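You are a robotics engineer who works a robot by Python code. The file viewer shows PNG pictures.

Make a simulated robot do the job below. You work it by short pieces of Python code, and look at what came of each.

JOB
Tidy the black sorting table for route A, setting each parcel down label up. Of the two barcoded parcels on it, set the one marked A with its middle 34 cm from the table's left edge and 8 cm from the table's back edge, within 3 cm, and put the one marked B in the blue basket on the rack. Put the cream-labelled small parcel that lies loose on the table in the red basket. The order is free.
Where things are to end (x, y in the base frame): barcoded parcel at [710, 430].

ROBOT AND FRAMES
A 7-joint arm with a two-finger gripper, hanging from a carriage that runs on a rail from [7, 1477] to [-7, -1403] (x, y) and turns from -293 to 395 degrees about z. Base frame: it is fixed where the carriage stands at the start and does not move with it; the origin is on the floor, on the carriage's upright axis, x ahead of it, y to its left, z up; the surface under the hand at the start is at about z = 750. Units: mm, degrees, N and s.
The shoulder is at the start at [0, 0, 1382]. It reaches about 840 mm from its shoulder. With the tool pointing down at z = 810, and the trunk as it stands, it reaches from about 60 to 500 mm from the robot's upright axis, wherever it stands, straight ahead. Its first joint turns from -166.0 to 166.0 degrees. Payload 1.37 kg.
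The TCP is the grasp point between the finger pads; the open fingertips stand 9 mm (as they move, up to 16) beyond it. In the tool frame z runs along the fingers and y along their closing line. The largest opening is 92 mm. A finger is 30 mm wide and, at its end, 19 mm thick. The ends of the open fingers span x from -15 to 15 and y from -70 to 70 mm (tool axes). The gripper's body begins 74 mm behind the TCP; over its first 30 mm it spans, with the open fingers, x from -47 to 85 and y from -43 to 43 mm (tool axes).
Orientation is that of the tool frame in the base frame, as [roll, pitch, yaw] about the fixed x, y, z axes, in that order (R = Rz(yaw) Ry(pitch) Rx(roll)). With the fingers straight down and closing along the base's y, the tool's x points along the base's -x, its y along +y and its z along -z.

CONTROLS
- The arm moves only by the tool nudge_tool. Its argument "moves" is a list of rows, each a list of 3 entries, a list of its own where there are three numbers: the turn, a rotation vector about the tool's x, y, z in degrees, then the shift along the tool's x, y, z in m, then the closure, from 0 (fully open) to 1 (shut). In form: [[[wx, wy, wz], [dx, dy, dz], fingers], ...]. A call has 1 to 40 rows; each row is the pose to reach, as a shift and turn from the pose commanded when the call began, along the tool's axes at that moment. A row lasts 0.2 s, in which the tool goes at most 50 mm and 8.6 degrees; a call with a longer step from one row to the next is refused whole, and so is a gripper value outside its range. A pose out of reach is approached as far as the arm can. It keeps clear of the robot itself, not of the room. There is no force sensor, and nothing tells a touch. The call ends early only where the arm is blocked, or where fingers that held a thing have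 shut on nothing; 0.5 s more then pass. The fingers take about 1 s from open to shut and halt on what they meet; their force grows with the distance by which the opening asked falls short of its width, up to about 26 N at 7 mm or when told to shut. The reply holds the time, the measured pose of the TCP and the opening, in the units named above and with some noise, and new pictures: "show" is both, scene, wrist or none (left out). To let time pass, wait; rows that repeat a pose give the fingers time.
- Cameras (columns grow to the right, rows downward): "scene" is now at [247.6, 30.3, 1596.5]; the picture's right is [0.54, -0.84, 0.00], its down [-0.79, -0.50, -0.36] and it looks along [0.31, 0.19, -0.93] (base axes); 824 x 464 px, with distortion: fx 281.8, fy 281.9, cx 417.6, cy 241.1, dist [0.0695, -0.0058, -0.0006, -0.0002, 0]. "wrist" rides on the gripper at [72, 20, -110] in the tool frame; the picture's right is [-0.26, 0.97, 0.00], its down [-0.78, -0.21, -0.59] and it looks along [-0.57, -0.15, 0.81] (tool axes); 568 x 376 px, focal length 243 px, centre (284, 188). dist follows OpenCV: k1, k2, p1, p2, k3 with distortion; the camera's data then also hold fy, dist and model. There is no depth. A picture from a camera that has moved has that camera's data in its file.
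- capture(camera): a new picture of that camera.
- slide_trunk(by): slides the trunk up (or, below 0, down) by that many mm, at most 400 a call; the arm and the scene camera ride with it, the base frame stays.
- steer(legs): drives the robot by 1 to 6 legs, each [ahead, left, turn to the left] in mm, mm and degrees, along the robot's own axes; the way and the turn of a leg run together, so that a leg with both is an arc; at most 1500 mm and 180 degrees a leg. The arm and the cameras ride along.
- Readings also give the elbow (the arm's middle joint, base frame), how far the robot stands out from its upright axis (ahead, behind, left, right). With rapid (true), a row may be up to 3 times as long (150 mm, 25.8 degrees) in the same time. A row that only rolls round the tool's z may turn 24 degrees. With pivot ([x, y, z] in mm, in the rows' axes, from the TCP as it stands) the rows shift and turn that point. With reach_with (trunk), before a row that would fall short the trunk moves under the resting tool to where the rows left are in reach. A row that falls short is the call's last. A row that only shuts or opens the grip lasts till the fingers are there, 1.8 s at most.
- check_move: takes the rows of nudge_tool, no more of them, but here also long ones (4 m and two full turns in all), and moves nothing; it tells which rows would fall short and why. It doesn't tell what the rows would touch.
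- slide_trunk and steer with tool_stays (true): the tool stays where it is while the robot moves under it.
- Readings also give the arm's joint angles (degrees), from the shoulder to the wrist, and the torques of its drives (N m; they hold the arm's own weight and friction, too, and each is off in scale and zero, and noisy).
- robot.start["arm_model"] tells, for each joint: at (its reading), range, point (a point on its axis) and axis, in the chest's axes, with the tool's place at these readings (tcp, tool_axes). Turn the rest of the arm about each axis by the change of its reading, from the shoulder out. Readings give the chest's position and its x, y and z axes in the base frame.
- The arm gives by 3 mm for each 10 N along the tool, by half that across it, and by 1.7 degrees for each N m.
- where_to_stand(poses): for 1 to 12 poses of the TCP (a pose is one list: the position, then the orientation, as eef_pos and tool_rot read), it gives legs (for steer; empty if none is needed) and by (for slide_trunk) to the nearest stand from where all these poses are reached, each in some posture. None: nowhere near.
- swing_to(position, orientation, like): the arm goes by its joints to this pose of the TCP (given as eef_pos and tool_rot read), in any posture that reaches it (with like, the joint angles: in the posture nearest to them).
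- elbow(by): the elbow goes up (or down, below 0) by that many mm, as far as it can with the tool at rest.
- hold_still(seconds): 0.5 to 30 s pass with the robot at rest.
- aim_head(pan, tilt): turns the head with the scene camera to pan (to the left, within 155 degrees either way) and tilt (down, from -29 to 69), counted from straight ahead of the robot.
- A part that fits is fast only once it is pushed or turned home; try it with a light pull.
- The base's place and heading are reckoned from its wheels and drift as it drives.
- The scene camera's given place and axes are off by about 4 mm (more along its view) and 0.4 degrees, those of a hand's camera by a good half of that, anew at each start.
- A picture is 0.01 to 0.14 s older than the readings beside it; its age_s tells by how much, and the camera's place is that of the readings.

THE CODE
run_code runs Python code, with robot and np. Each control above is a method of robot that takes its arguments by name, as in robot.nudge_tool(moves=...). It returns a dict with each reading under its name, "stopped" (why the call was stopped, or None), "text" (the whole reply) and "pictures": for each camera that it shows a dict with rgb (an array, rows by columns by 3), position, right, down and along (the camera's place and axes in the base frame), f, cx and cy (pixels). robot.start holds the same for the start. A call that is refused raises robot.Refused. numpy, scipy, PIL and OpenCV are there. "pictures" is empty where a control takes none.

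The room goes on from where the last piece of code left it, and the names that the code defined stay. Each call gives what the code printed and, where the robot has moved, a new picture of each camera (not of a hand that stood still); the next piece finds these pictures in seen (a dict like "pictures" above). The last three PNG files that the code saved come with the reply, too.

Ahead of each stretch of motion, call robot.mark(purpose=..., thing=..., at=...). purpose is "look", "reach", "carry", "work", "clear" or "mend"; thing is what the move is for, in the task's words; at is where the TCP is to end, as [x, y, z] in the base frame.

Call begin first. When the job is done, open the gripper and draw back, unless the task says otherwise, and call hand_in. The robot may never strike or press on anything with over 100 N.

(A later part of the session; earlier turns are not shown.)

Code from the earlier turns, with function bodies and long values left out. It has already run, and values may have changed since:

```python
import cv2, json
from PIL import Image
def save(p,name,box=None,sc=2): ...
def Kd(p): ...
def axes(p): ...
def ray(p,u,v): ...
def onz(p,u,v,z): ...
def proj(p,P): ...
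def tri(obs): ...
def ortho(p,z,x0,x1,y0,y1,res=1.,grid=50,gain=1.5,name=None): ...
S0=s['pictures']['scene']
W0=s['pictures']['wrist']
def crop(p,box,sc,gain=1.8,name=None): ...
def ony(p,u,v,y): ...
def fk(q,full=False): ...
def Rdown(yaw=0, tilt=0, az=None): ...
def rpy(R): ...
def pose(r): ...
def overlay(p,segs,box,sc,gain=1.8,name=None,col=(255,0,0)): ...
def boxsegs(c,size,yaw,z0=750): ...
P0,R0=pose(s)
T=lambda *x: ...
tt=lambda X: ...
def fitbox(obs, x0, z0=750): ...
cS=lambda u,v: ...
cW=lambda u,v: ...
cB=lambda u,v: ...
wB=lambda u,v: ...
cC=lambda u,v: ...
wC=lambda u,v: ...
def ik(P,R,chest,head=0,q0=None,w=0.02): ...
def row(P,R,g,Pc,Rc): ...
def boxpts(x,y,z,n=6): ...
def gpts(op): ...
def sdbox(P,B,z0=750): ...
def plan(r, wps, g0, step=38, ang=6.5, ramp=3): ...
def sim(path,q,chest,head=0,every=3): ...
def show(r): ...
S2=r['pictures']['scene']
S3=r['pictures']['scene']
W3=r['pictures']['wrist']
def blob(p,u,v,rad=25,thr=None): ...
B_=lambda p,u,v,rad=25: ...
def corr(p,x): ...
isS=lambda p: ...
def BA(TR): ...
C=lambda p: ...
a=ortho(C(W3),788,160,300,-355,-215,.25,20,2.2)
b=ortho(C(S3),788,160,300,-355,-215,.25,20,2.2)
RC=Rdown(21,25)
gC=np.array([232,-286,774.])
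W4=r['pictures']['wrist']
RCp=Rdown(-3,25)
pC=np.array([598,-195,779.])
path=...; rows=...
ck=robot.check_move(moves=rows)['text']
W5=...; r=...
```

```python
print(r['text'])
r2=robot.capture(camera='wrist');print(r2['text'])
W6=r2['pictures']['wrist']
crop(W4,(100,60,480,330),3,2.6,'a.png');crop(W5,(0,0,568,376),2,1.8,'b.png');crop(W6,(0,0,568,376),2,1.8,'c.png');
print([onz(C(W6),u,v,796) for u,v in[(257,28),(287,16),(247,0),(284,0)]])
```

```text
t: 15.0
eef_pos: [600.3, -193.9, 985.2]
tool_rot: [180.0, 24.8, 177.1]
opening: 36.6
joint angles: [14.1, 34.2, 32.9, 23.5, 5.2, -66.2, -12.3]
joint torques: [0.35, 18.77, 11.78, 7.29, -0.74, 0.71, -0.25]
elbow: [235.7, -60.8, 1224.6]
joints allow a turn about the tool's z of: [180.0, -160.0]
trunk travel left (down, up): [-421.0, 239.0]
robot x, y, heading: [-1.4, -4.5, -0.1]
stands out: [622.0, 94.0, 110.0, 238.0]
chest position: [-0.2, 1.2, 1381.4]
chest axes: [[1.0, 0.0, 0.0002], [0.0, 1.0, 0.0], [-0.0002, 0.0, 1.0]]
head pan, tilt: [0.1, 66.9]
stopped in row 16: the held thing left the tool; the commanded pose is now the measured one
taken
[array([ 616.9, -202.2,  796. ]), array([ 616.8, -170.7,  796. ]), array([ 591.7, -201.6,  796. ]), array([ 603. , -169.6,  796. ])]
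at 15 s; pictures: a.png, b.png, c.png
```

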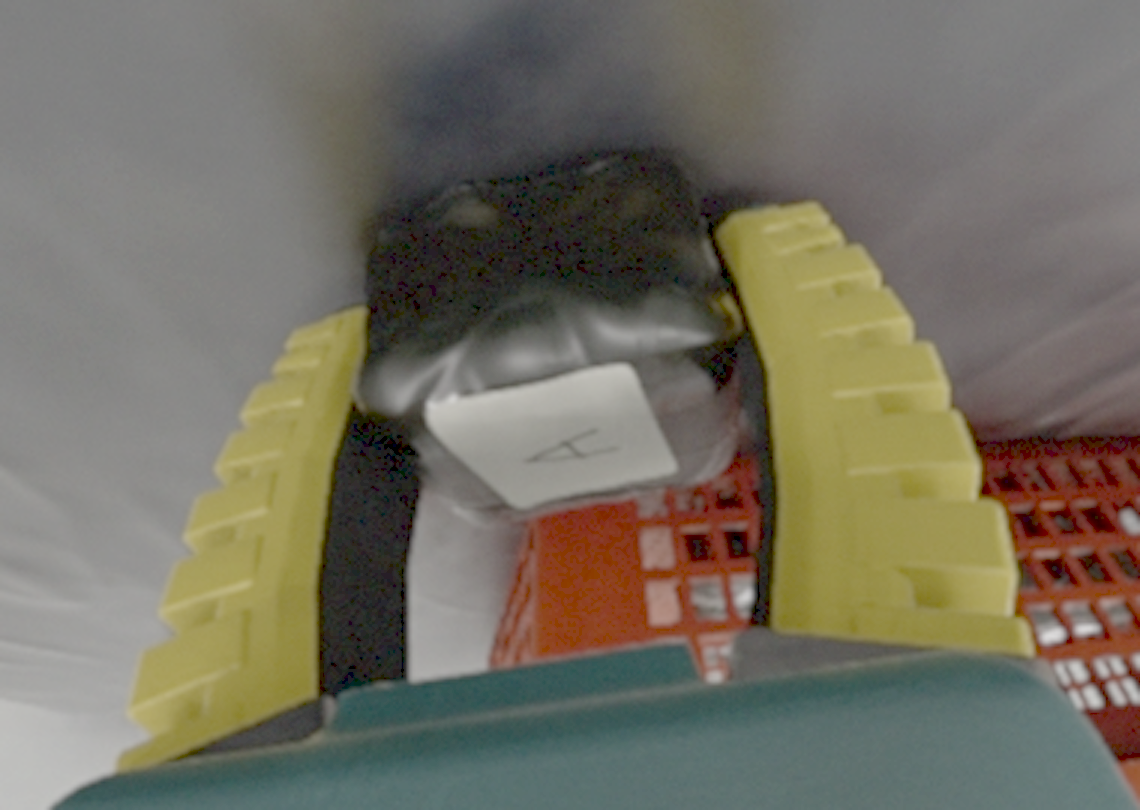

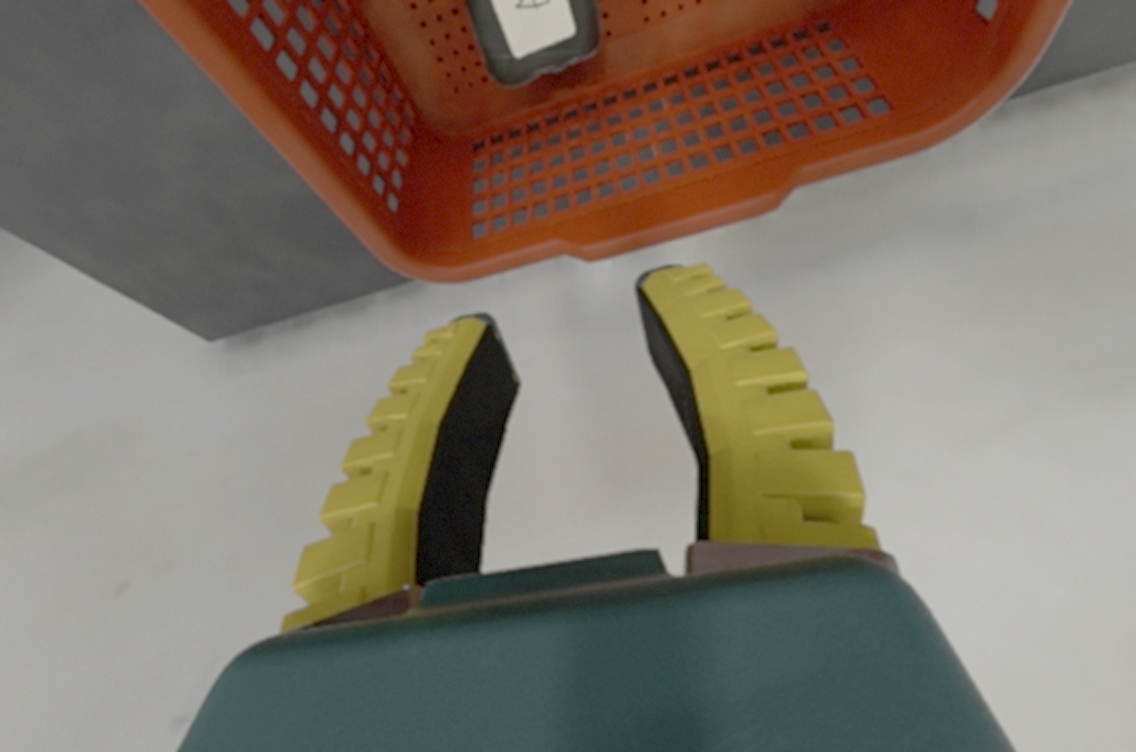

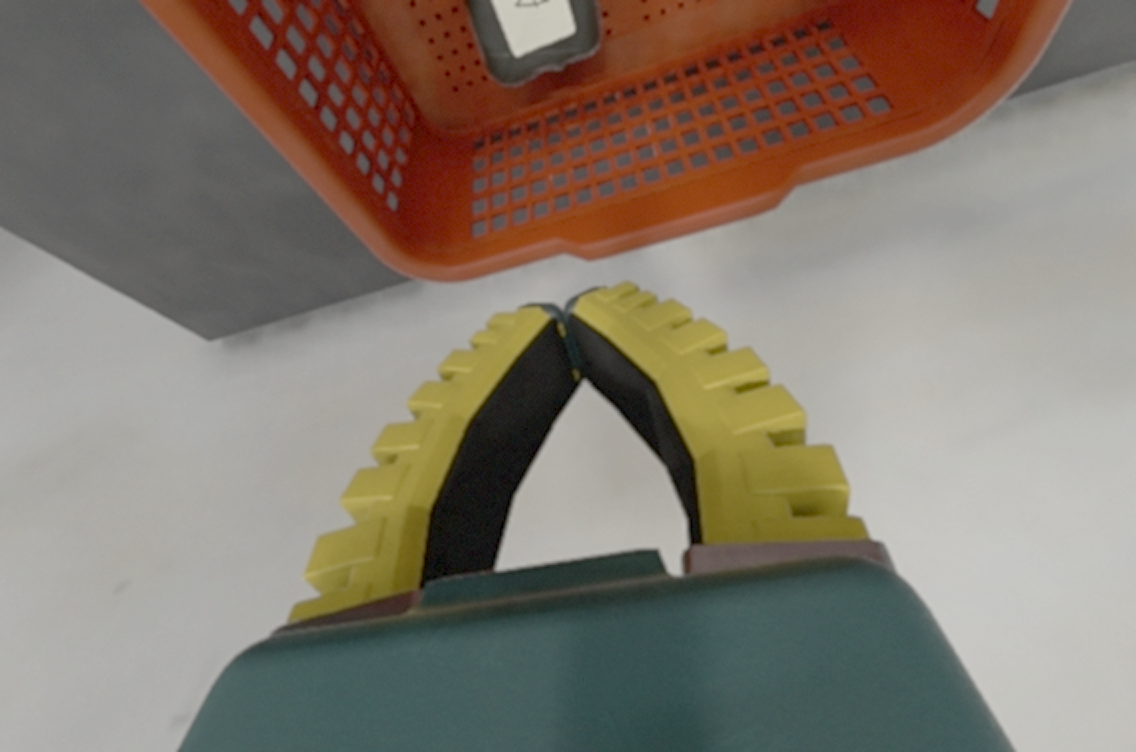

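```python
Wt=dict(C(W0));Wt['position']=R0.inv().apply(np.array(Wt['position'])-P0)
for k in('right','down','along'): Wt[k]=R0.inv().apply(Wt[k])
print(Wt['position'])
def onx(p,u,v,x):
    r_=ray(p,u,v); o=np.array(p['position'],float); return o+r_*(x-o[0])/r_[0]
def fingerview(p,x=15,res=.2,gain=2.2):
    ys=np.arange(-75,75,res);zs=np.arange(-85,35,res);Y,Z=np.meshgrid(ys,zs)
    uv=proj(Wt,np.stack([np.full_like(Y,x),Y,Z],-1).reshape(-1,3)).reshape(*Y.shape,2).astype(np.float32)
    im=cv2.remap(np.array(p['rgb']).astype(np.uint8),uv[...,0],uv[...,1],cv2.INTER_CUBIC)
    im=np.ascontiguousarray((255*(im/255.)**(1/gain)).astype(np.uint8));ov=im.copy()
    for y in range(-70,75,10): cv2.line(ov,(int((y+75)/res),0),(int((y+75)/res),9999),(0,255,255),1)
    for z in range(-80,35,10): cv2.line(ov,(0,int((z+85)/res)),(9999,int((z+85)/res)),(0,255,255),1)
    im=cv2.addWeighted(ov,.25,im,.75,0)
    for y in range(-70,75,10): cv2.putText(im,str(y),(int((y+75)/res),12),0,.4,(255,0,0),1)
    for z in range(-80,35,10): cv2.putText(im,str(z),(0,int((z+85)/res)),0,.4,(255,0,0),1)
    return im
Image.fromarray(np.vstack([np.hstack([fingerview(W3),fingerview(W4)]),np.hstack([fingerview(W5),fingerview(W6)])])).save('a.png')
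a=ortho(C(W0),793,280,430,120,250,.25,20,2.2);b=ortho(C(S3),793,280,430,120,250,.25,20,2.2);c=ortho(C(S0),793,280,430,120,250,.25,20,2.2)
Image.fromarray(np.hstack([a,b,c])).save('b.png')
a=ortho(C(W0),806,160,310,590,740,.3,20,2.2);b=ortho(C(S3),806,160,310,590,740,.3,20,2.2);c=ortho(C(S0),806,160,310,590,740,.3,20,2.2)
Image.fromarray(np.hstack([a,b,c])).save('c.png')
```

```text
[  72.    20.1 -111.8]
at 15 s; pictures: a.png, b.png, c.png
```

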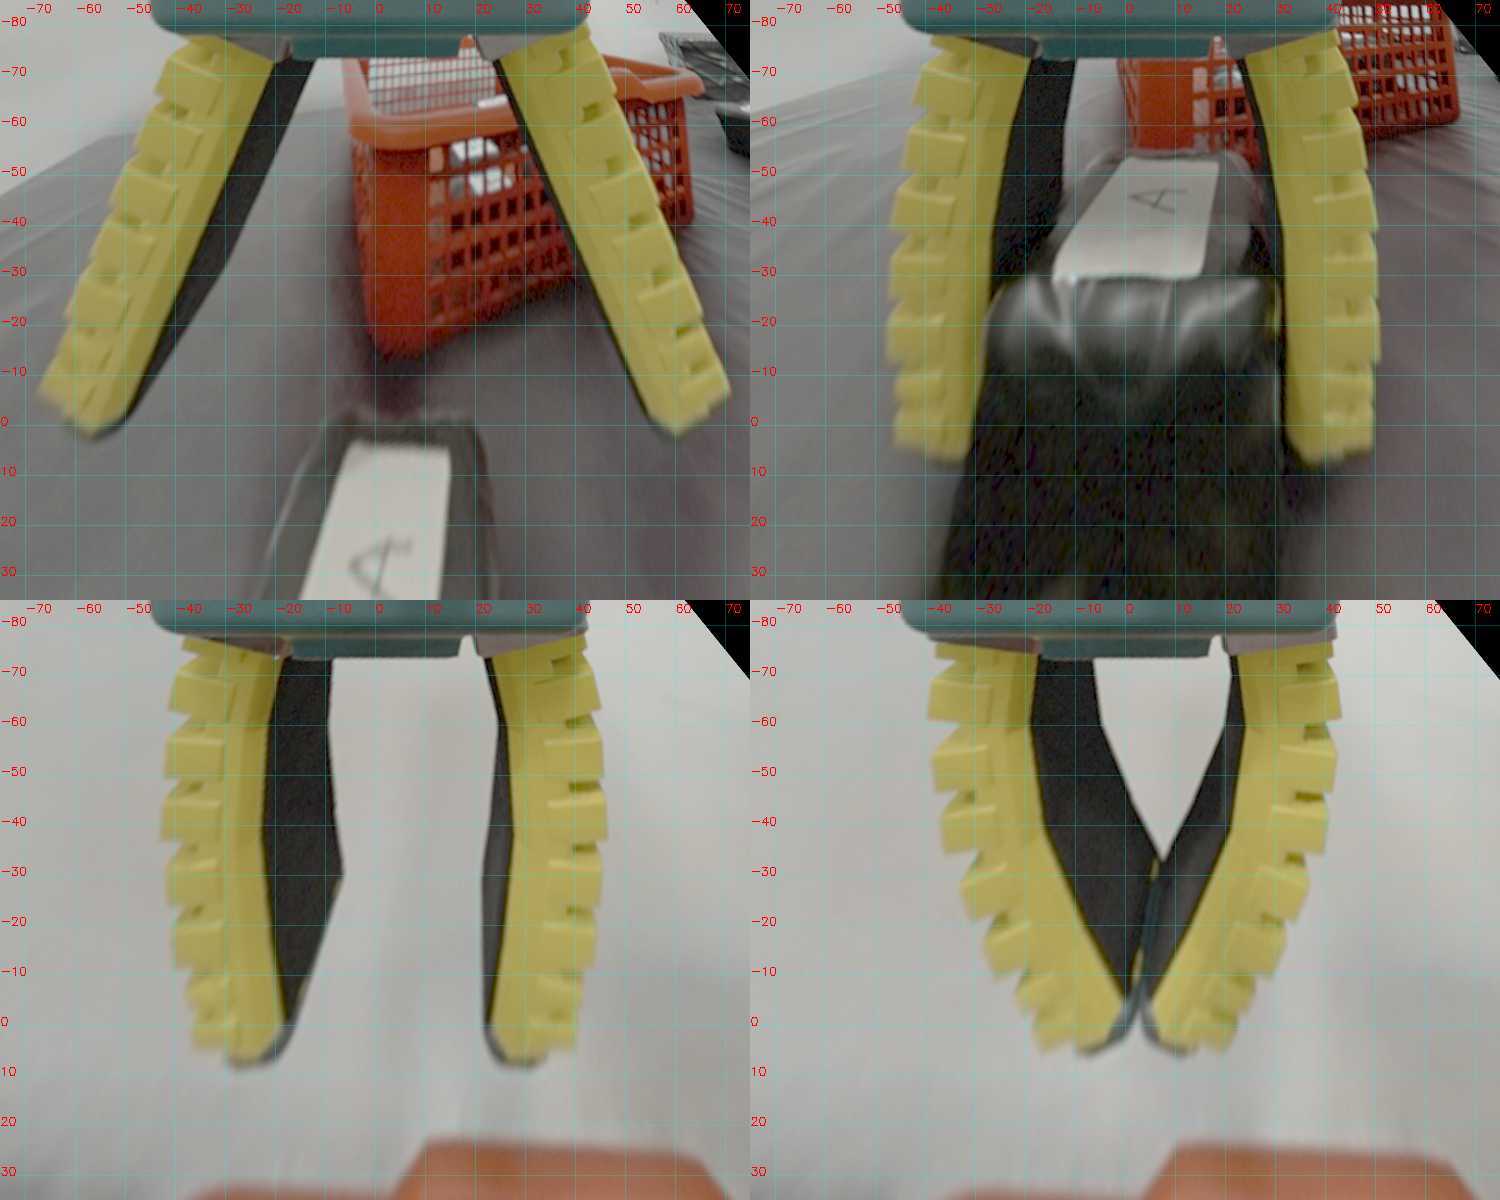

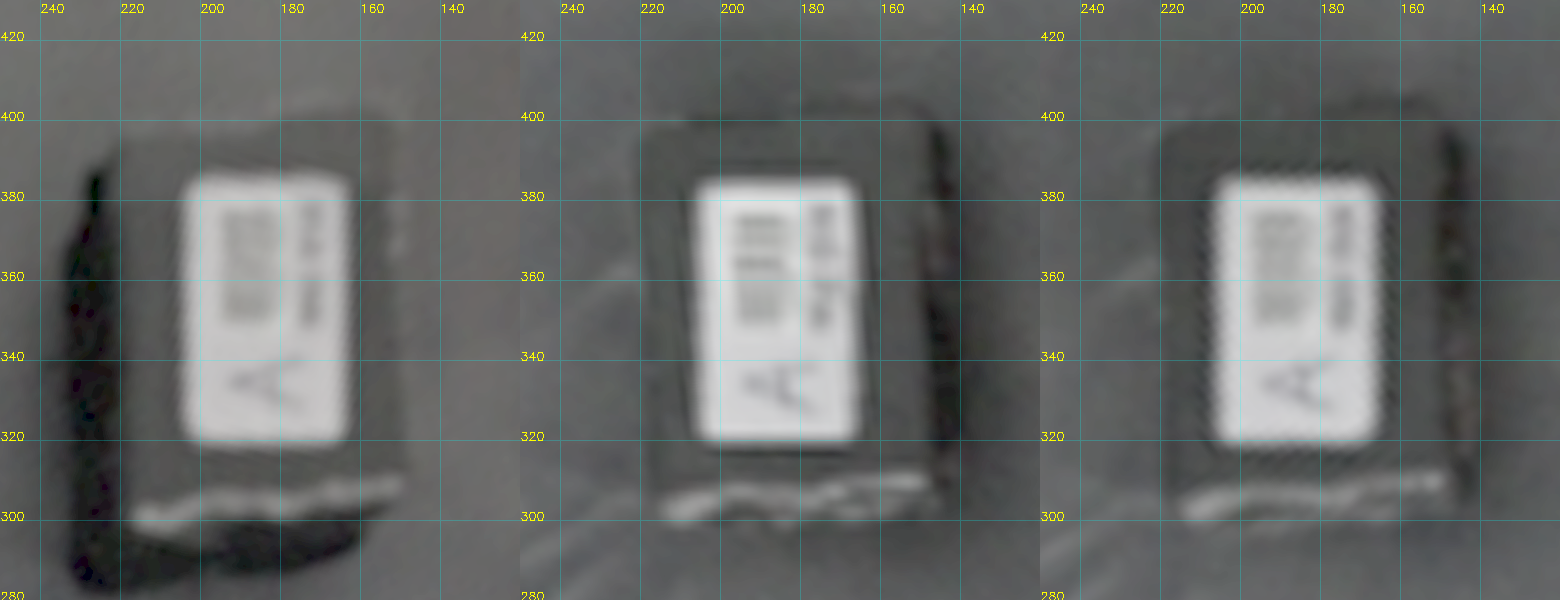

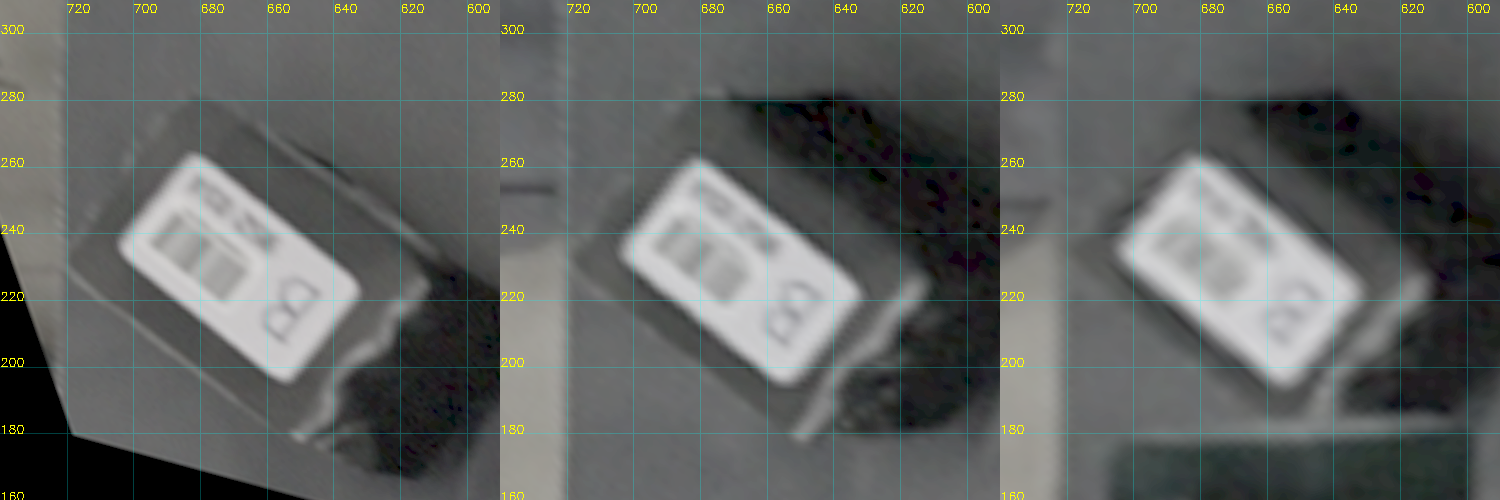

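```python
for z in(845,851):
    print(z,[onz(C(S0),200+u/5-.4,130+v/5-.4,z)[:2] for u,v in[(944,190),(952,370),(513,414),(513,230)]],[onz(C(S2),u/2-.25,v/2-.25,z)[:2] for u,v in[(571,435),(615,497),(432,617),(389,543)]])
print(onz(C(S0),200+962/5-.4,130+432/5-.4,748))
BIGc=np.array([513,454,262,124,101,-51.5]);print(boxsegs(BIGc,BIGc[2:5],BIGc[5])[:4])
def gpts(op):
    o=op/2+21;f=[]
    for z in np.linspace(10,-80,13):
        k=max(0,-z/80)**1.4;yo=o*(1-k)+42*k;w=15
        for sy in(1,-1):
            for x in(-w,0,w): f+=[[x,sy*yo,z],[x,sy*(yo-20),z]]
    return np.vstack([f,boxpts((-26,26),(-36,36),(-76,-130)),boxpts((-48,-20),(-20,43),(-80,-140),4),boxpts((25,86),(-3,43),(-95,-135),5),
      [[45*np.cos(a),45*np.sin(a),z] for a in np.linspace(0,6.28,13) for z in(-130,-170,-220,-265)]])
G=gpts(88)
for c in([716,438],[718,440],[714,442]):
  for off in(0,8):
    for az in(-45,-40,-35,-30,-25):
        f=np.array([np.cos(np.radians(az)),np.sin(np.radians(az))]);p=np.array(c)-off*f
        t=np.degrees(np.arcsin((p[0]-600)/223/f[0]));W=Rdown(az,t).apply(G)+[*p,778]
        print(c,off,az,round(t,1),round(sdbox(W,BIGc).min(),1),round(790-W[:,0].max()))
```

```text
845 [array([649.1, 393.4]), array([546.3, 316.6]), array([381.9, 516.3]), array([479.1, 598.9])] [array([646.5, 391.7]), array([548.1, 312.8]), array([382.5, 514.8]), array([480.9, 597.2])]
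851 [array([645.9, 390.5]), array([543.9, 314.3]), array([380.8, 512.4]), array([477.3, 594.4])] [array([643.4, 388.5]), array([545.8, 310.3]), array([381.5, 510.8]), array([479.1, 592.4])]
[550.  321.7 748. ]
[(array([643.1, 390.1, 750. ]), array([546. , 312.9, 750. ])), (array([546. , 312.9, 750. ]), array([382.9, 517.9, 750. ])), (array([382.9, 517.9, 750. ]), array([480. , 595.1, 750. ])), (array([480. , 595.1, 750. ]), array([643.1, 390.1, 750. ]))]
[716, 438] 0 -45 47.4 21.3 16
[716, 438] 0 -40 42.8 21.0 19
[716, 438] 0 -35 39.4 21.0 22
[716, 438] 0 -30 36.9 20.7 26
[716, 438] 0 -25 35.0 17.5 30
[716, 438] 8 -45 44.4 20.3 21
[716, 438] 8 -40 40.0 19.2 25
[716, 438] 8 -35 36.8 18.4 29
[716, 438] 8 -30 34.4 17.9 33
[716, 438] 8 -25 32.6 15.9 37
[718, 440] 0 -45 48.4 24.1 14
[718, 440] 0 -40 43.7 23.8 17
[718, 440] 0 -35 40.2 23.7 20
[718, 440] 0 -30 37.7 22.7 24
[718, 440] 0 -25 35.7 19.1 28
[718, 440] 8 -45 45.4 23.1 19
[718, 440] 8 -40 40.9 22.0 23
[718, 440] 8 -35 37.6 21.2 27
[718, 440] 8 -30 35.1 20.7 31
[718, 440] 8 -25 33.2 18.1 35
[714, 442] 0 -45 46.3 22.1 18
[714, 442] 0 -40 41.9 21.8 21
[714, 442] 0 -35 38.6 21.8 24
[714, 442] 0 -30 36.2 21.8 28
[714, 442] 0 -25 34.3 18.8 32
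[714, 442] 8 -45 43.4 21.2 23
[714, 442] 8 -40 39.2 20.1 27
[714, 442] 8 -35 36.0 19.3 31
[714, 442] 8 -30 33.7 18.9 35
[714, 442] 8 -25 31.9 17.2 39
at 15 s; pictures: none, as the robot has not moved
```

```python
RA=Rdown(2,37);gA=np.array([349,185,778.]);RAp=Rdown(-30,37);pA=np.array([710.4,437.5,779])
preA=gA-RA.apply([0,0,60])+[0,0,30]
Pn,Rn=pose(r)
rows,path=plan((Pn+[2,490,0],Rn),[([440,235,950],Rdown(0,31),0.2),(preA,RA,0)],1)
q=sim(path,r['joint angles'],[2,491,1381])
for z in np.linspace(1381,1010,6): q=sim([(preA,RA,0)],q,[2,491,z])
rows,path=plan((preA,RA),[(gA,RA,0)],0);q=sim(path,q,[2,491,1010])
rows,path=plan((gA,RA),[([362,190,850],Rdown(1,37),1),([450,255,908],Rdown(-8,37),1),([600,370,912],Rdown(-22,37),1),(pA+[0,0,118],RAp,1)],1)
q=sim(path,q,[2,491,1010],every=2)
q=sim([(pA,RAp,1)],q,[2,491,1010])
```

```text
0 [591.5 292.1 984.9] [ 15.   30.3  36.2  25.8   5.6 -67.7 -13.3] 0.0 j3 [  78.   470.7 1246.4] elb [ 229.6  430.2 1216.3]
3 [506.3 260.5 971.1] [ 22.4   4.4  51.5  43.   10.4 -72.6 -22. ] 0.0 j3 [  13.   486.4 1225.6] elb [ 150.6  429.8 1167.3]
6 [414.6 225.  938.8] [ 33.9 -13.   56.1  55.2  18.4 -71.8 -36. ] 0.0 j3 [ -27.2  510.6 1229.1] elb [  82.5  436.9 1139.3]
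9 [336.1 193.4 879.6] [ 47.6 -17.7  51.5  56.7  28.6 -67.9 -54.8] 0.0 j3 [ -30.1  526.  1232.5] elb [  48.1  440.7 1122.3]
11 [312.9 183.7 855.9] [ 52.3 -16.4  48.3  54.9  32.1 -66.6 -62. ] 0.0 j3 [ -25.   525.9 1231.5] elb [  43.6  437.3 1117.6]
0 [312.9 183.7 855.9] [ 52.3 -16.4  48.3  54.9  32.1 -66.6 -62. ] 0.0 j3 [ -25.   525.9 1231.5] elb [  43.6  437.3 1117.6]
0 [312.9 183.7 855.9] [ 52.1 -22.9  57.7  63.8  30.1 -76.7 -55.4] 0.0 j3 [ -35.3  538.8 1163.2] elb [  37.1  446.  1055.1]
0 [312.9 183.7 855.9] [ 52.  -25.8  65.7  70.2  29.2 -86.6 -49.6] 0.0 j3 [ -39.8  544.5 1092.3] elb [ 38.3 444.6 995.1]
0 [312.9 183.7 855.9] [ 52.  -25.3  72.9  73.6  29.3 -96.4 -44.1] 0.0 j3 [ -39.   543.5 1017.5] elb [ 46.4 434.2 938.3]
0 [312.9 183.7 855.9] [  52.1  -21.2   79.7   73.7   30.5 -105.9  -38.6] 0.0 j3 [-32.7 535.5 938.9] elb [ 60.3 416.2 887.2]
0 [312.9 183.7 855.9] [  52.3  -13.1   85.5   70.1   32.6 -114.7  -33. ] 0.0 j3 [-19.7 519.  858.2] elb [ 77.8 393.1 844.4]
0 [316.9 183.9 847.3] [  51.7  -13.7   84.6   70.2   31.9 -113.4  -33.5] 0.0 j3 [-21.  520.  858.6] elb [ 77.5 395.4 840.8]
3 [345.  184.9 786.7] [  47.9  -16.2   78.5   69.3   28.3 -103.9  -36.1] 0.0 j3 [-27.2 523.4 860.3] elb [ 76.2 408.8 818.9]
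4 [349. 185. 778.] [  47.4  -16.4   77.6   69.    27.9 -102.6  -36.4] 0.0 j3 [-27.7 523.3 860.4] elb [ 76.2 410.3 816.2]
0 [349.4 185.1 790.4] [  47.4  -15.3   78.6   68.7   28.1 -104.   -35.6] 0.0 j3 [-25.8 521.2 859.6] elb [ 79.2 407.2 820.9]
2 [362.3 190.1 850.6] [  45.1   -7.9   82.3   65.4   27.5 -109.8  -29.7] 0.0 j3 [-13.2 506.2 855.6] elb [ 99.4 393.2 847.3]
4 [409.6 224.  894.9] [  34.6   -0.8   83.4   61.6   19.1 -110.2  -18.6] 0.0 j3 [  0.2 492.2 854.1] elb [131.2 402.  868.9]
6 [467.2 268.1 908.9] [  22.2    6.    80.6   56.4    7.8 -106.5   -7.8] 0.0 j3 [ 17.  484.9 855. ] elb [163.1 425.4 880.6]
8 [525.5 314.4 911.1] [  11.4   15.    74.5   48.9   -2.4 -101.4    2.7] 0.0 j3 [ 41.5 483.  859.4] elb [194.6 452.2 893. ]
10 [584.8 359.4 912. ] [  3.1  28.   64.7  38.9 -10.6 -95.8  13.2] 0.0 j3 [ 75.2 487.  872.4] elb [229.  478.8 914.8]
12 [646.9 400.3 908.4] [ -2.8  45.8  49.   26.7 -16.6 -88.1  23.9] 0.0 j3 [113.6 496.4 901.3] elb [265.8 503.8 949.3]
14 [699.7 431.5 899.1] [ -6.2  68.   25.7  15.  -20.9 -78.   34.2] 0.0 j3 [145.7 506.6 951.5] elb [298.  523.2 996.6]
15 [710.4 437.5 897. ] [ -6.8  75.3  17.2  12.3 -21.9 -74.9  36.8] 0.0 j3 [151.8 508.7 970.5] elb [ 304.9  526.9 1012.5]
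0 [710.4 437.5 779. ] [ -6.7  63.   16.1  15.6 -23.3 -65.5  40.9] 0.0 j3 [139.9 507.2 939.2] elb [298.5 525.8 944.2]
at 15 s; pictures: none, as the robot has not moved
```

```python
robot.mark(purpose="reach",thing="barcoded parcel marked A",at=gA.tolist())
r=robot.steer(legs=[[2.4,490,0]]);show(r);S6=r['pictures']['scene']
rows,path=plan(r,[([440,235,950],Rdown(0,31),0.1),(preA,RA,0)],1)
ck=robot.check_move(moves=rows)['text'];print(len(rows),ck)
if ck.startswith('every') and not r['stopped']:
    r=robot.nudge_tool(moves=rows,show='both');show(r);W7=r['pictures']['wrist'];S7=r['pictures']['scene']
    crop(S7,(0,0,824,464),2,1.5,'a.png')
    a=ortho(C(W7),793,280,430,120,250,.25,20,2.2);b=ortho(C(S7),793,280,430,120,250,.25,20,2.2)
    Image.fromarray(np.hstack([a,b])).save('b.png')
```

```text
{'stopped': None, 't': 18.3, 'eef_pos': [604.6, 301.9, 984.9], 'tool_rot': [180.0, 25.0, 177.8], 'opening': 0.0, 'joint angles': [14.1, 34.3, 32.8, 23.5, 5.2, -66.1, -12.3], 'elbow': [240.8, 430.4, 1226.2], 'chest position': [2.9, 490.0, 1383.1], 'robot x, y, heading': [0.0, 490.6, 0.5]}
12 every row is in reach
{'stopped': None, 't': 21.2, 'eef_pos': [312.6, 185.1, 854.9], 'tool_rot': [179.8, 37.0, -178.0], 'opening': 91.3, 'joint angles': [52.8, -17.0, 48.8, 54.5, 32.2, -66.2, -62.1], 'elbow': [42.8, 439.0, 1116.7], 'chest position': [2.9, 490.4, 1383.1], 'robot x, y, heading': [0.0, 491.1, 0.5]}
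at 21 s; pictures: scene, wrist, a.png, b.png
```

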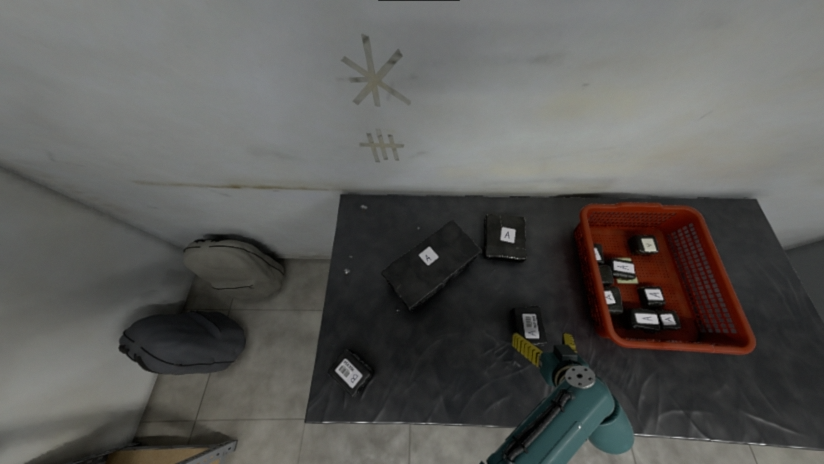

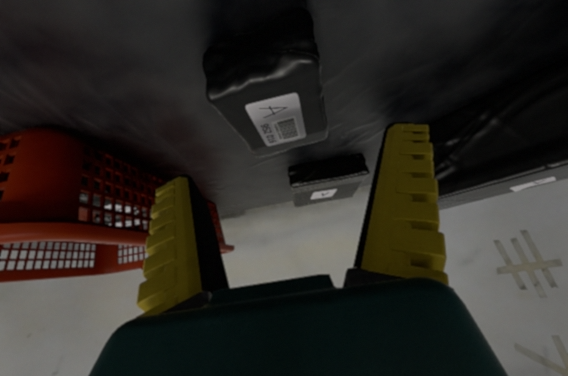

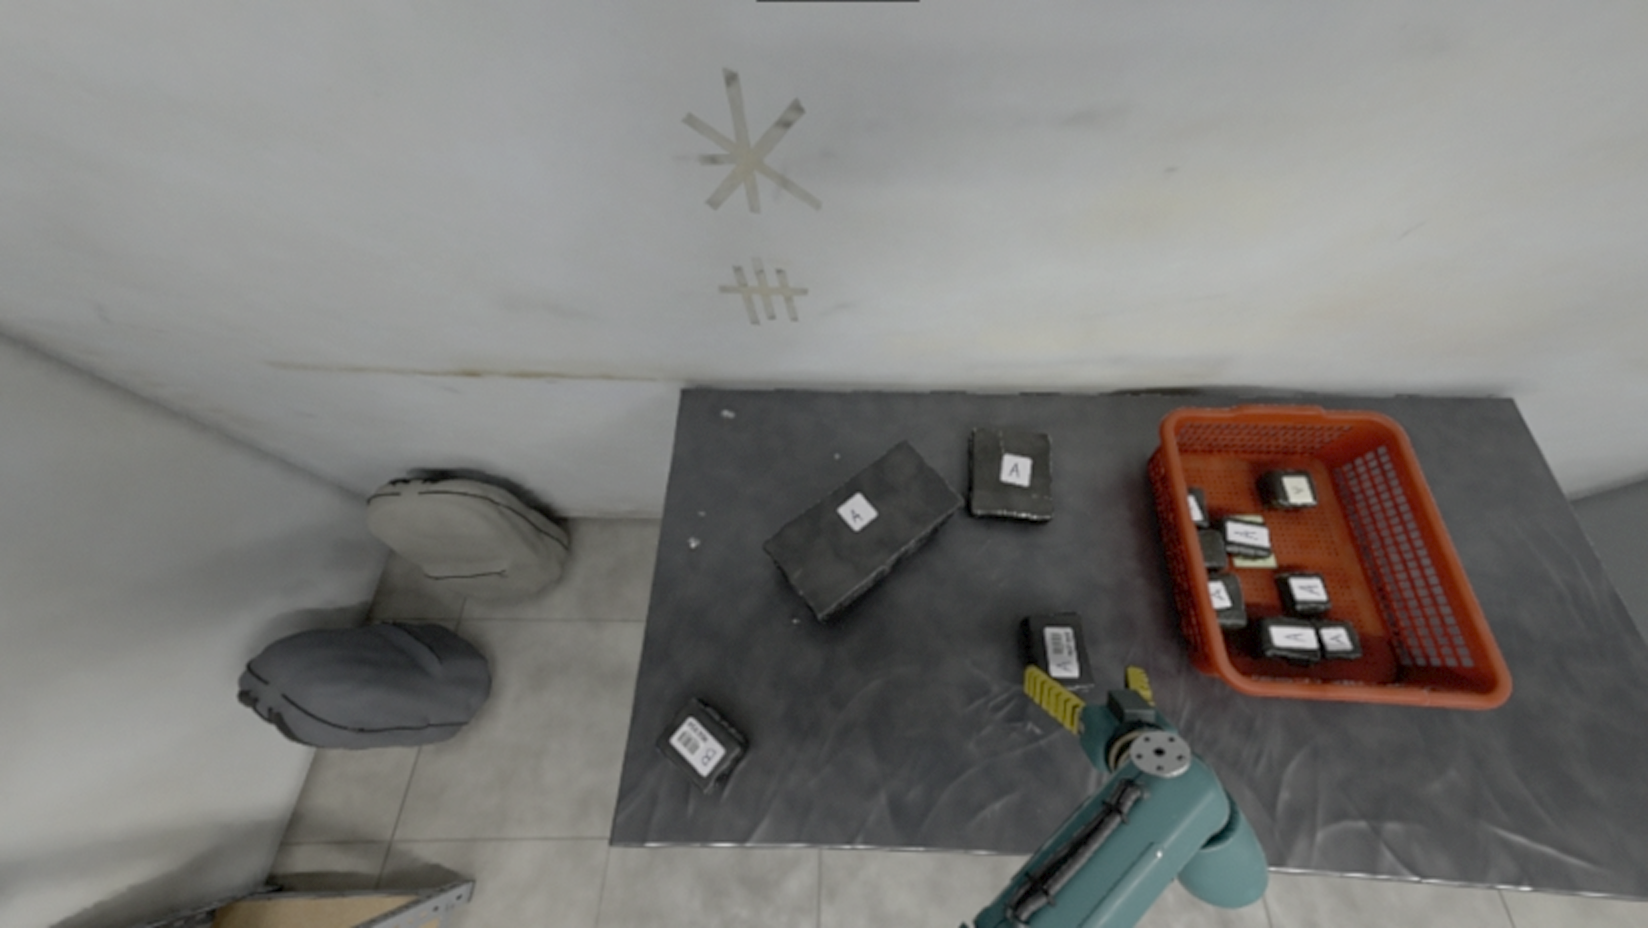

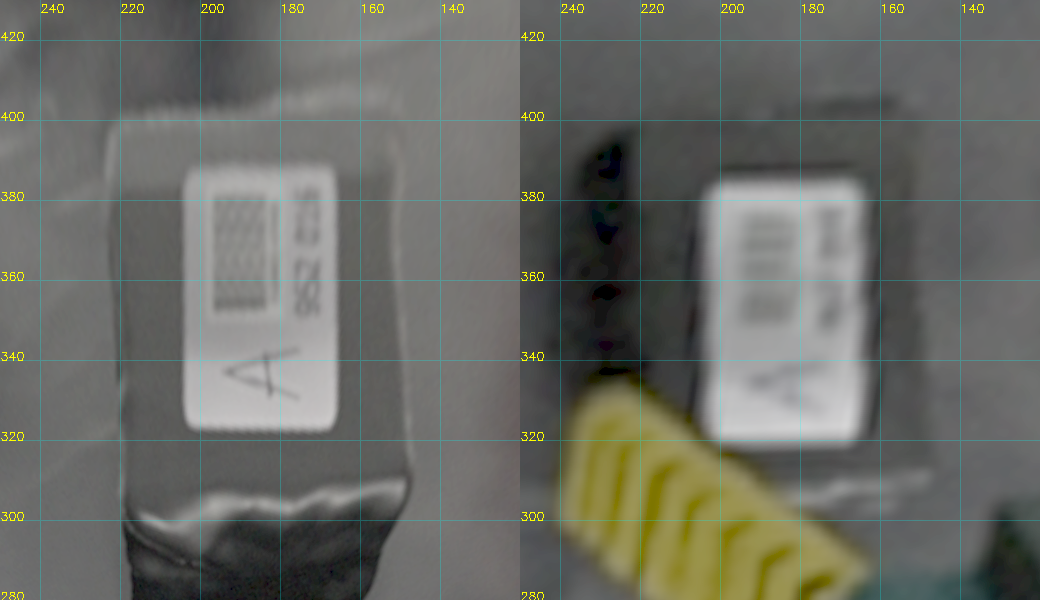

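```python
p7=C(S7)
print('BL',onz(p7,340.3,194.3,747),'FL',onz(p7,305,422,747),'sp1',onz(p7,*blob(S7,364,206.5,7),747),'sp2',onz(p7,*blob(S7,346.5,271.5,7),747))
print('big',tri([(p7,*blob(S7,428.5,255.5)),(C(S3),*blob(S3,249,254))]))
print('big corner',tri([(p7,452.7,220),(C(S2),285.3,217.3)]))
print('B',tri([(p7,*blob(S7,348.5,373)),(C(S3),*blob(S3,139,377.5))]))
print('A',tri([(p7,*blob(S7,531,326)),(C(W7),*blob(W7,277,120,45))]))
gA=np.array([349,186,778.])
robot.mark(purpose="reach",thing="barcoded parcel marked A",at=gA.tolist())
r=robot.slide_trunk(by=-290,tool_stays=True);show(r)
rows,path=plan(r,[(gA,Rdown(2.5,37),0)],0,step=26,ramp=2)
print(robot.check_move(moves=rows)['text']);q=sim(path,r['joint angles'],r['chest position'],.5)
```

```text
BL [788.8 769.6 747. ] FL [116.1 771.7 747. ] sp1 [742.  684.9 747. ] sp2 [509.1 717.8 747. ]
big (array([527.4, 464.4, 853.9]), [array([-0., -0.]), array([-0.,  0.])])
big corner (array([645.3, 391. , 845.7]), [array([ 0. , -0.2]), array([-0. ,  0.2])])
B (array([228.5, 663. , 811.7]), [array([ 0., -0.]), array([-0.1,  0.1])])
A (array([351.1, 185.2, 796. ]), [array([-0.1,  0. ]), array([-0.2,  0.2])])
{'stopped': None, 't': 25.2, 'eef_pos': [315.2, 185.6, 857.5], 'tool_rot': [179.8, 36.9, -178.1], 'opening': 91.3, 'joint angles': [52.4, -21.5, 53.2, 66.2, 29.9, -76.1, -55.3], 'elbow': [36.7, 448.4, 1058.9], 'chest position': [2.3, 489.4, 1318.8], 'robot x, y, heading': [0.0, 491.1, 0.5]}
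every row is in reach
0 [319.4 185.7 847.6] [ 51.5 -20.   51.8  64.5  30.  -74.4 -55.5] 0.0 j3 [ -31.3  530.7 1172.3] elb [  39.4  443.7 1058.4]
3 [344.8 185.9 787.9] [ 48.5 -10.7  42.6  54.2  31.1 -64.2 -58.8] 0.0 j3 [ -17.   510.9 1165.6] elb [  58.   427.5 1051.8]
4 [349. 186. 778.] [ 48.1  -8.8  40.8  52.3  31.4 -62.4 -59.5] 0.0 j3 [ -13.8  507.  1164.7] elb [  62.   424.  1051.1]
at 25 s; pictures: scene, wrist
```

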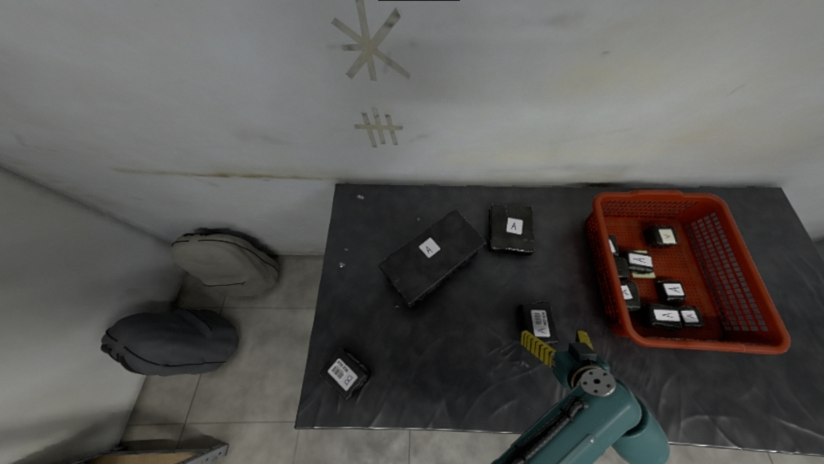

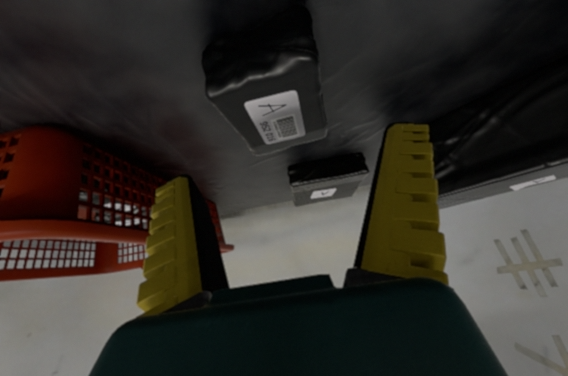

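```python
print(r['text'])
```

```text
t: 25.2
eef_pos: [315.2, 185.6, 857.5]
tool_rot: [179.8, 36.9, -178.1]
opening: 91.3
joint angles: [52.4, -21.5, 53.2, 66.2, 29.9, -76.1, -55.3]
joint torques: [0.16, 9.65, 10.62, 6.97, -0.12, 0.48, -0.17]
elbow: [36.7, 448.4, 1058.9]
out of reach, approached as far as the arm can: row 1
trunk travel left (down, up): [-357.0, 303.0]
robot x, y, heading: [0.0, 491.1, 0.5]
stands out: [328.0, 114.0, 128.0, 379.0]
chest position: [2.3, 489.4, 1318.8]
chest axes: [[0.9999, 0.0119, 0.0], [-0.0119, 0.9999, 0.0], [0.0, 0.0, 1.0]]
head pan, tilt: [0.1, 66.9]
at 25 s; pictures: none, as the robot has not moved
```

```python
Pn,Rn=pose(r)
for h in(20,100,226,300):
    rows,path=plan(r,[(Pn+[0,0,h],Rn,0)],0)
    print(h,robot.check_move(moves=rows)['text'])
for D in(229,):
    d=np.array([0,0,D])
    rows,path=plan(r,[(gA+d,RA,0),([362,190,850]+d,Rdown(1,37),1),([450,255,908]+d,Rdown(-8,37),1),([600,370,912]+d,Rdown(-22,37),1),(pA+[0,0,118]+d,RAp,1),(pA+[0,0,80]+d,RAp,1)],1)
    print(len(rows),robot.check_move(moves=rows)['text'])
```

```text
20 every row is in reach
100 every row is in reach
226 every row is in reach
300 every row is in reach
21 every row is in reach
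at 25 s; pictures: scene, wrist
```

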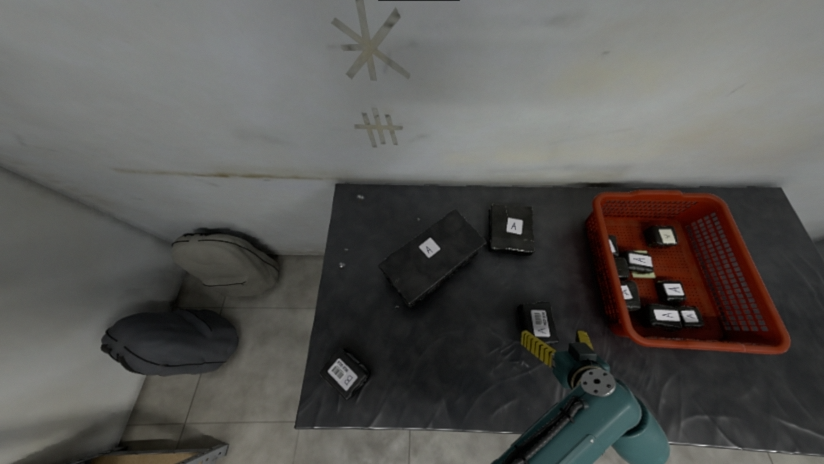

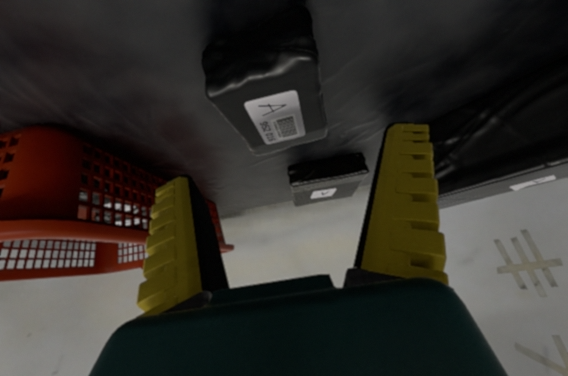

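```python
r=robot.slide_trunk(by=-226,tool_stays=True);print(r['text'])
```

```text
t: 30.2
eef_pos: [313.4, 185.3, 858.7]
tool_rot: [179.8, 36.9, -178.1]
opening: 91.3
joint angles: [52.4, -22.3, 59.8, 79.4, 29.0, -92.6, -45.9]
joint torques: [-0.27, 9.04, 10.6, 6.97, -0.16, 0.65, -0.15]
elbow: [42.8, 437.7, 963.8]
out of reach, approached as far as the arm can: row 1
trunk travel left (down, up): [-247.0, 413.0]
robot x, y, heading: [0.0, 491.1, 0.5]
stands out: [328.0, 116.0, 131.0, 379.0]
chest position: [2.4, 490.8, 1209.0]
chest axes: [[0.9999, 0.0119, 0.0], [-0.0119, 0.9999, 0.0], [0.0, 0.0, 1.0]]
head pan, tilt: [0.1, 66.9]
at 30 s; pictures: scene, wrist
```

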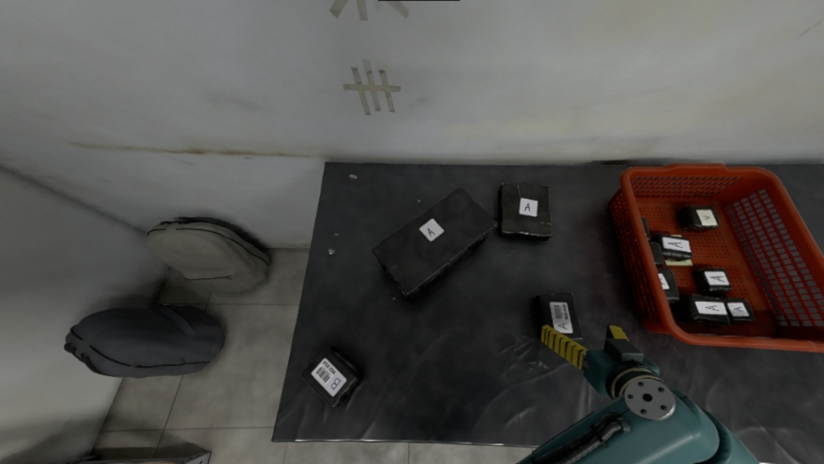

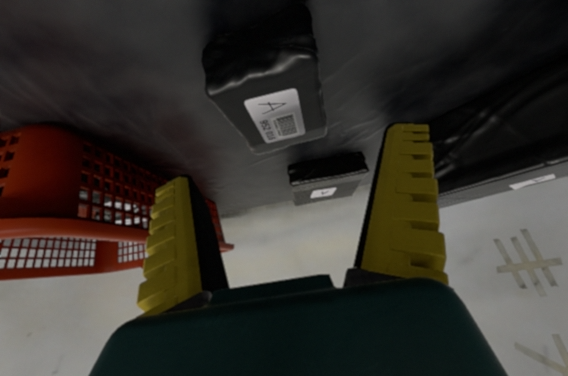

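```python
RA=Rdown(2.5,37);gA=np.array([351,186,777.5])
robot.mark(purpose="reach",thing="barcoded parcel marked A",at=gA.tolist())
rows,path=plan(r,[(gA,RA,0)],0,step=26,ramp=2)
rows.append([rows[-1][0],rows[-1][1],1.0])
r=robot.nudge_tool(moves=rows,show='both');print(r['text'])
W8=r['pictures']['wrist'];S8=r['pictures']['scene'];rA=r
W8b=robot.capture(camera='wrist')['pictures']['wrist']
Image.fromarray(np.hstack([fingerview(W8),fingerview(W8b)])).save('a.png')
```

```text
t: 32.6
eef_pos: [351.9, 185.9, 776.2]
tool_rot: [-179.5, 36.8, -177.3]
opening: 78.8
joint angles: [47.6, -15.7, 49.9, 69.2, 27.4, -78.7, -48.9]
joint torques: [-0.02, 11.1, 10.85, 7.61, -0.2, 0.76, -0.25]
elbow: [53.6, 437.7, 947.2]
joints allow a turn about the tool's z of: [220.0, -120.0]
trunk travel left (down, up): [-247.0, 413.0]
robot x, y, heading: [0.0, 491.1, 0.5]
stands out: [367.0, 110.0, 114.0, 365.0]
chest position: [2.4, 490.8, 1209.0]
chest axes: [[0.9999, 0.0119, 0.0], [-0.0119, 0.9999, 0.0], [0.0, 0.0, 1.0]]
head pan, tilt: [0.1, 66.9]
at 33 s; pictures: scene, wrist, a.png
```

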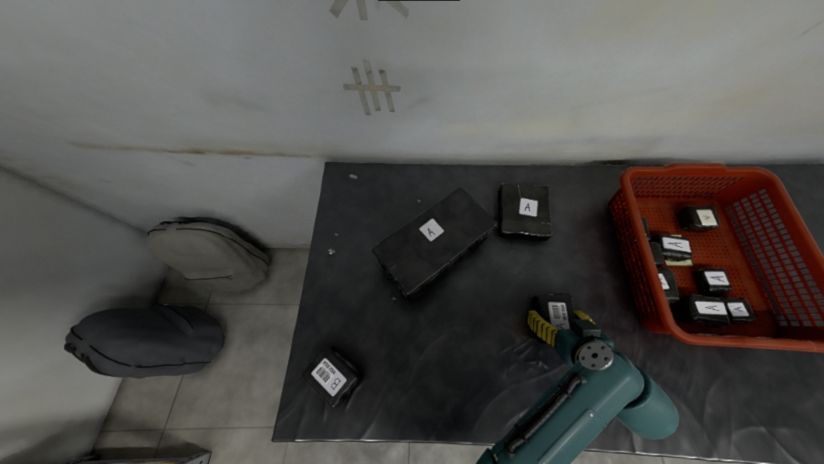

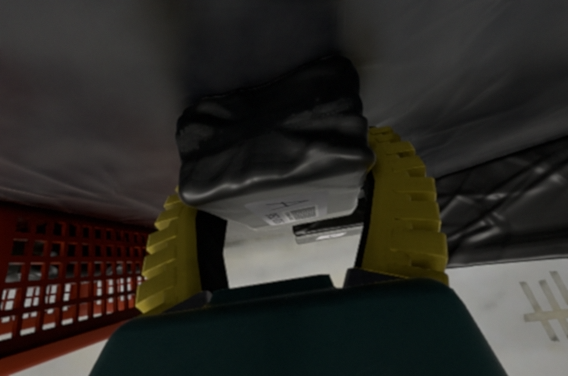

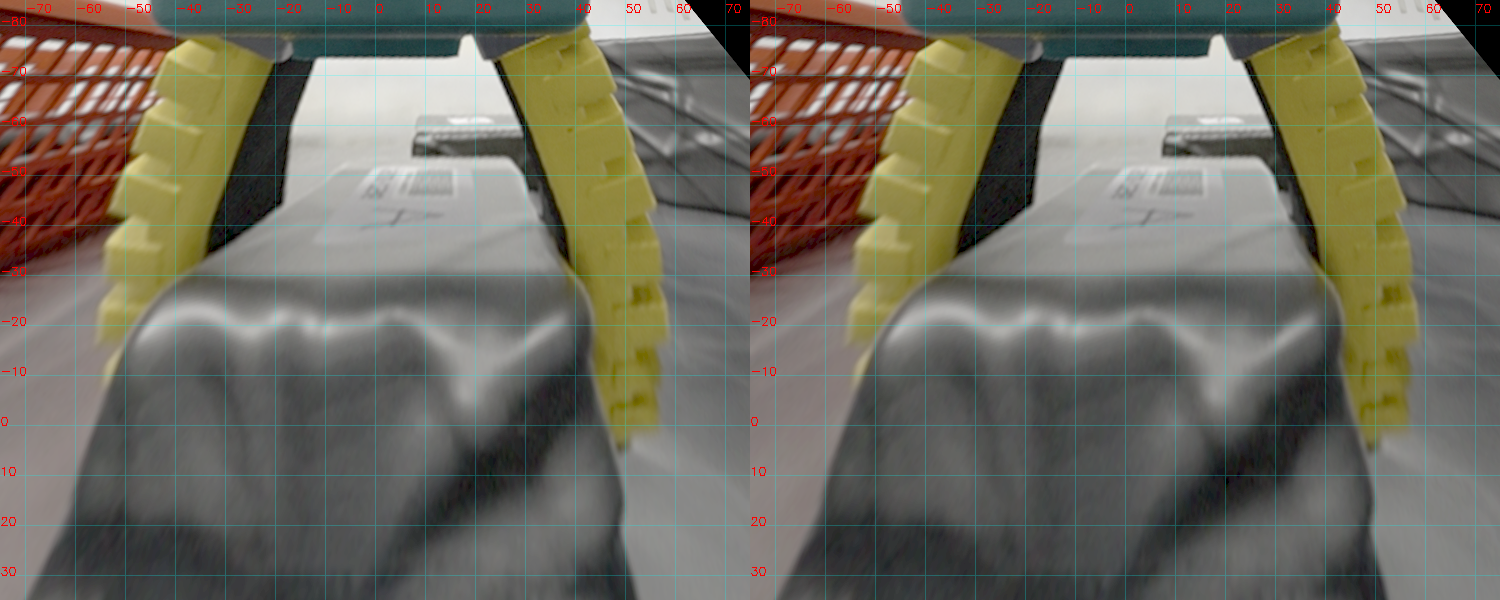

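```python
pA=np.array([712,437,777.5]);RAp=Rdown(-29,37)
robot.mark(purpose="carry",thing="barcoded parcel marked A",at=pA.tolist())
rows,path=plan(r,[([353,186.5,808],RA,1)],1,step=12,ramp=2)
r=robot.nudge_tool(moves=rows,show='both');print(r['text'])
W9=r['pictures']['wrist']
Image.fromarray(np.hstack([fingerview(W8),fingerview(W9)])).save('a.png')
def shift(a,b,box):
    A=np.array(a['rgb']).astype(np.float32).mean(2);B=np.array(b['rgb']).astype(np.float32).mean(2)
    A=cv2.resize(A,None,fx=4,fy=4,interpolation=cv2.INTER_CUBIC);B=cv2.resize(B,None,fx=4,fy=4,interpolation=cv2.INTER_CUBIC)
    x0,y0,x1,y1=[4*k for k in box];m=cv2.matchTemplate(B[y0-80:y1+80,x0-80:x1+80],A[y0:y1,x0:x1],cv2.TM_CCOEFF_NORMED)
    _,mx,_,l=cv2.minMaxLoc(m);return (l[0]-80)/4,(l[1]-80)/4,round(mx,2)
print(shift(W8,W9,(250,195,325,226)),shift(W8,W9,(200,145,350,200)))
```

```text
t: 33.7
eef_pos: [350.6, 185.4, 809.2]
tool_rot: [179.7, 37.1, -177.7]
opening: 78.8
joint angles: [48.0, -16.4, 52.9, 71.8, 27.9, -83.2, -46.8]
joint torques: [-0.14, 11.42, 10.9, 6.83, -0.07, 0.63, -0.18]
elbow: [54.2, 434.5, 956.1]
joints allow a turn about the tool's z of: [220.0, -120.0]
trunk travel left (down, up): [-247.0, 413.0]
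robot x, y, heading: [0.0, 491.1, 0.5]
stands out: [367.0, 111.0, 116.0, 366.0]
chest position: [2.4, 490.8, 1209.0]
chest axes: [[0.9999, 0.0119, 0.0], [-0.0119, 0.9999, 0.0], [0.0, 0.0, 1.0]]
head pan, tilt: [0.1, 66.9]
(-0.25, -0.5, 0.58) (0.0, 0.0, 1.0)
at 34 s; pictures: scene, wrist, a.png
```

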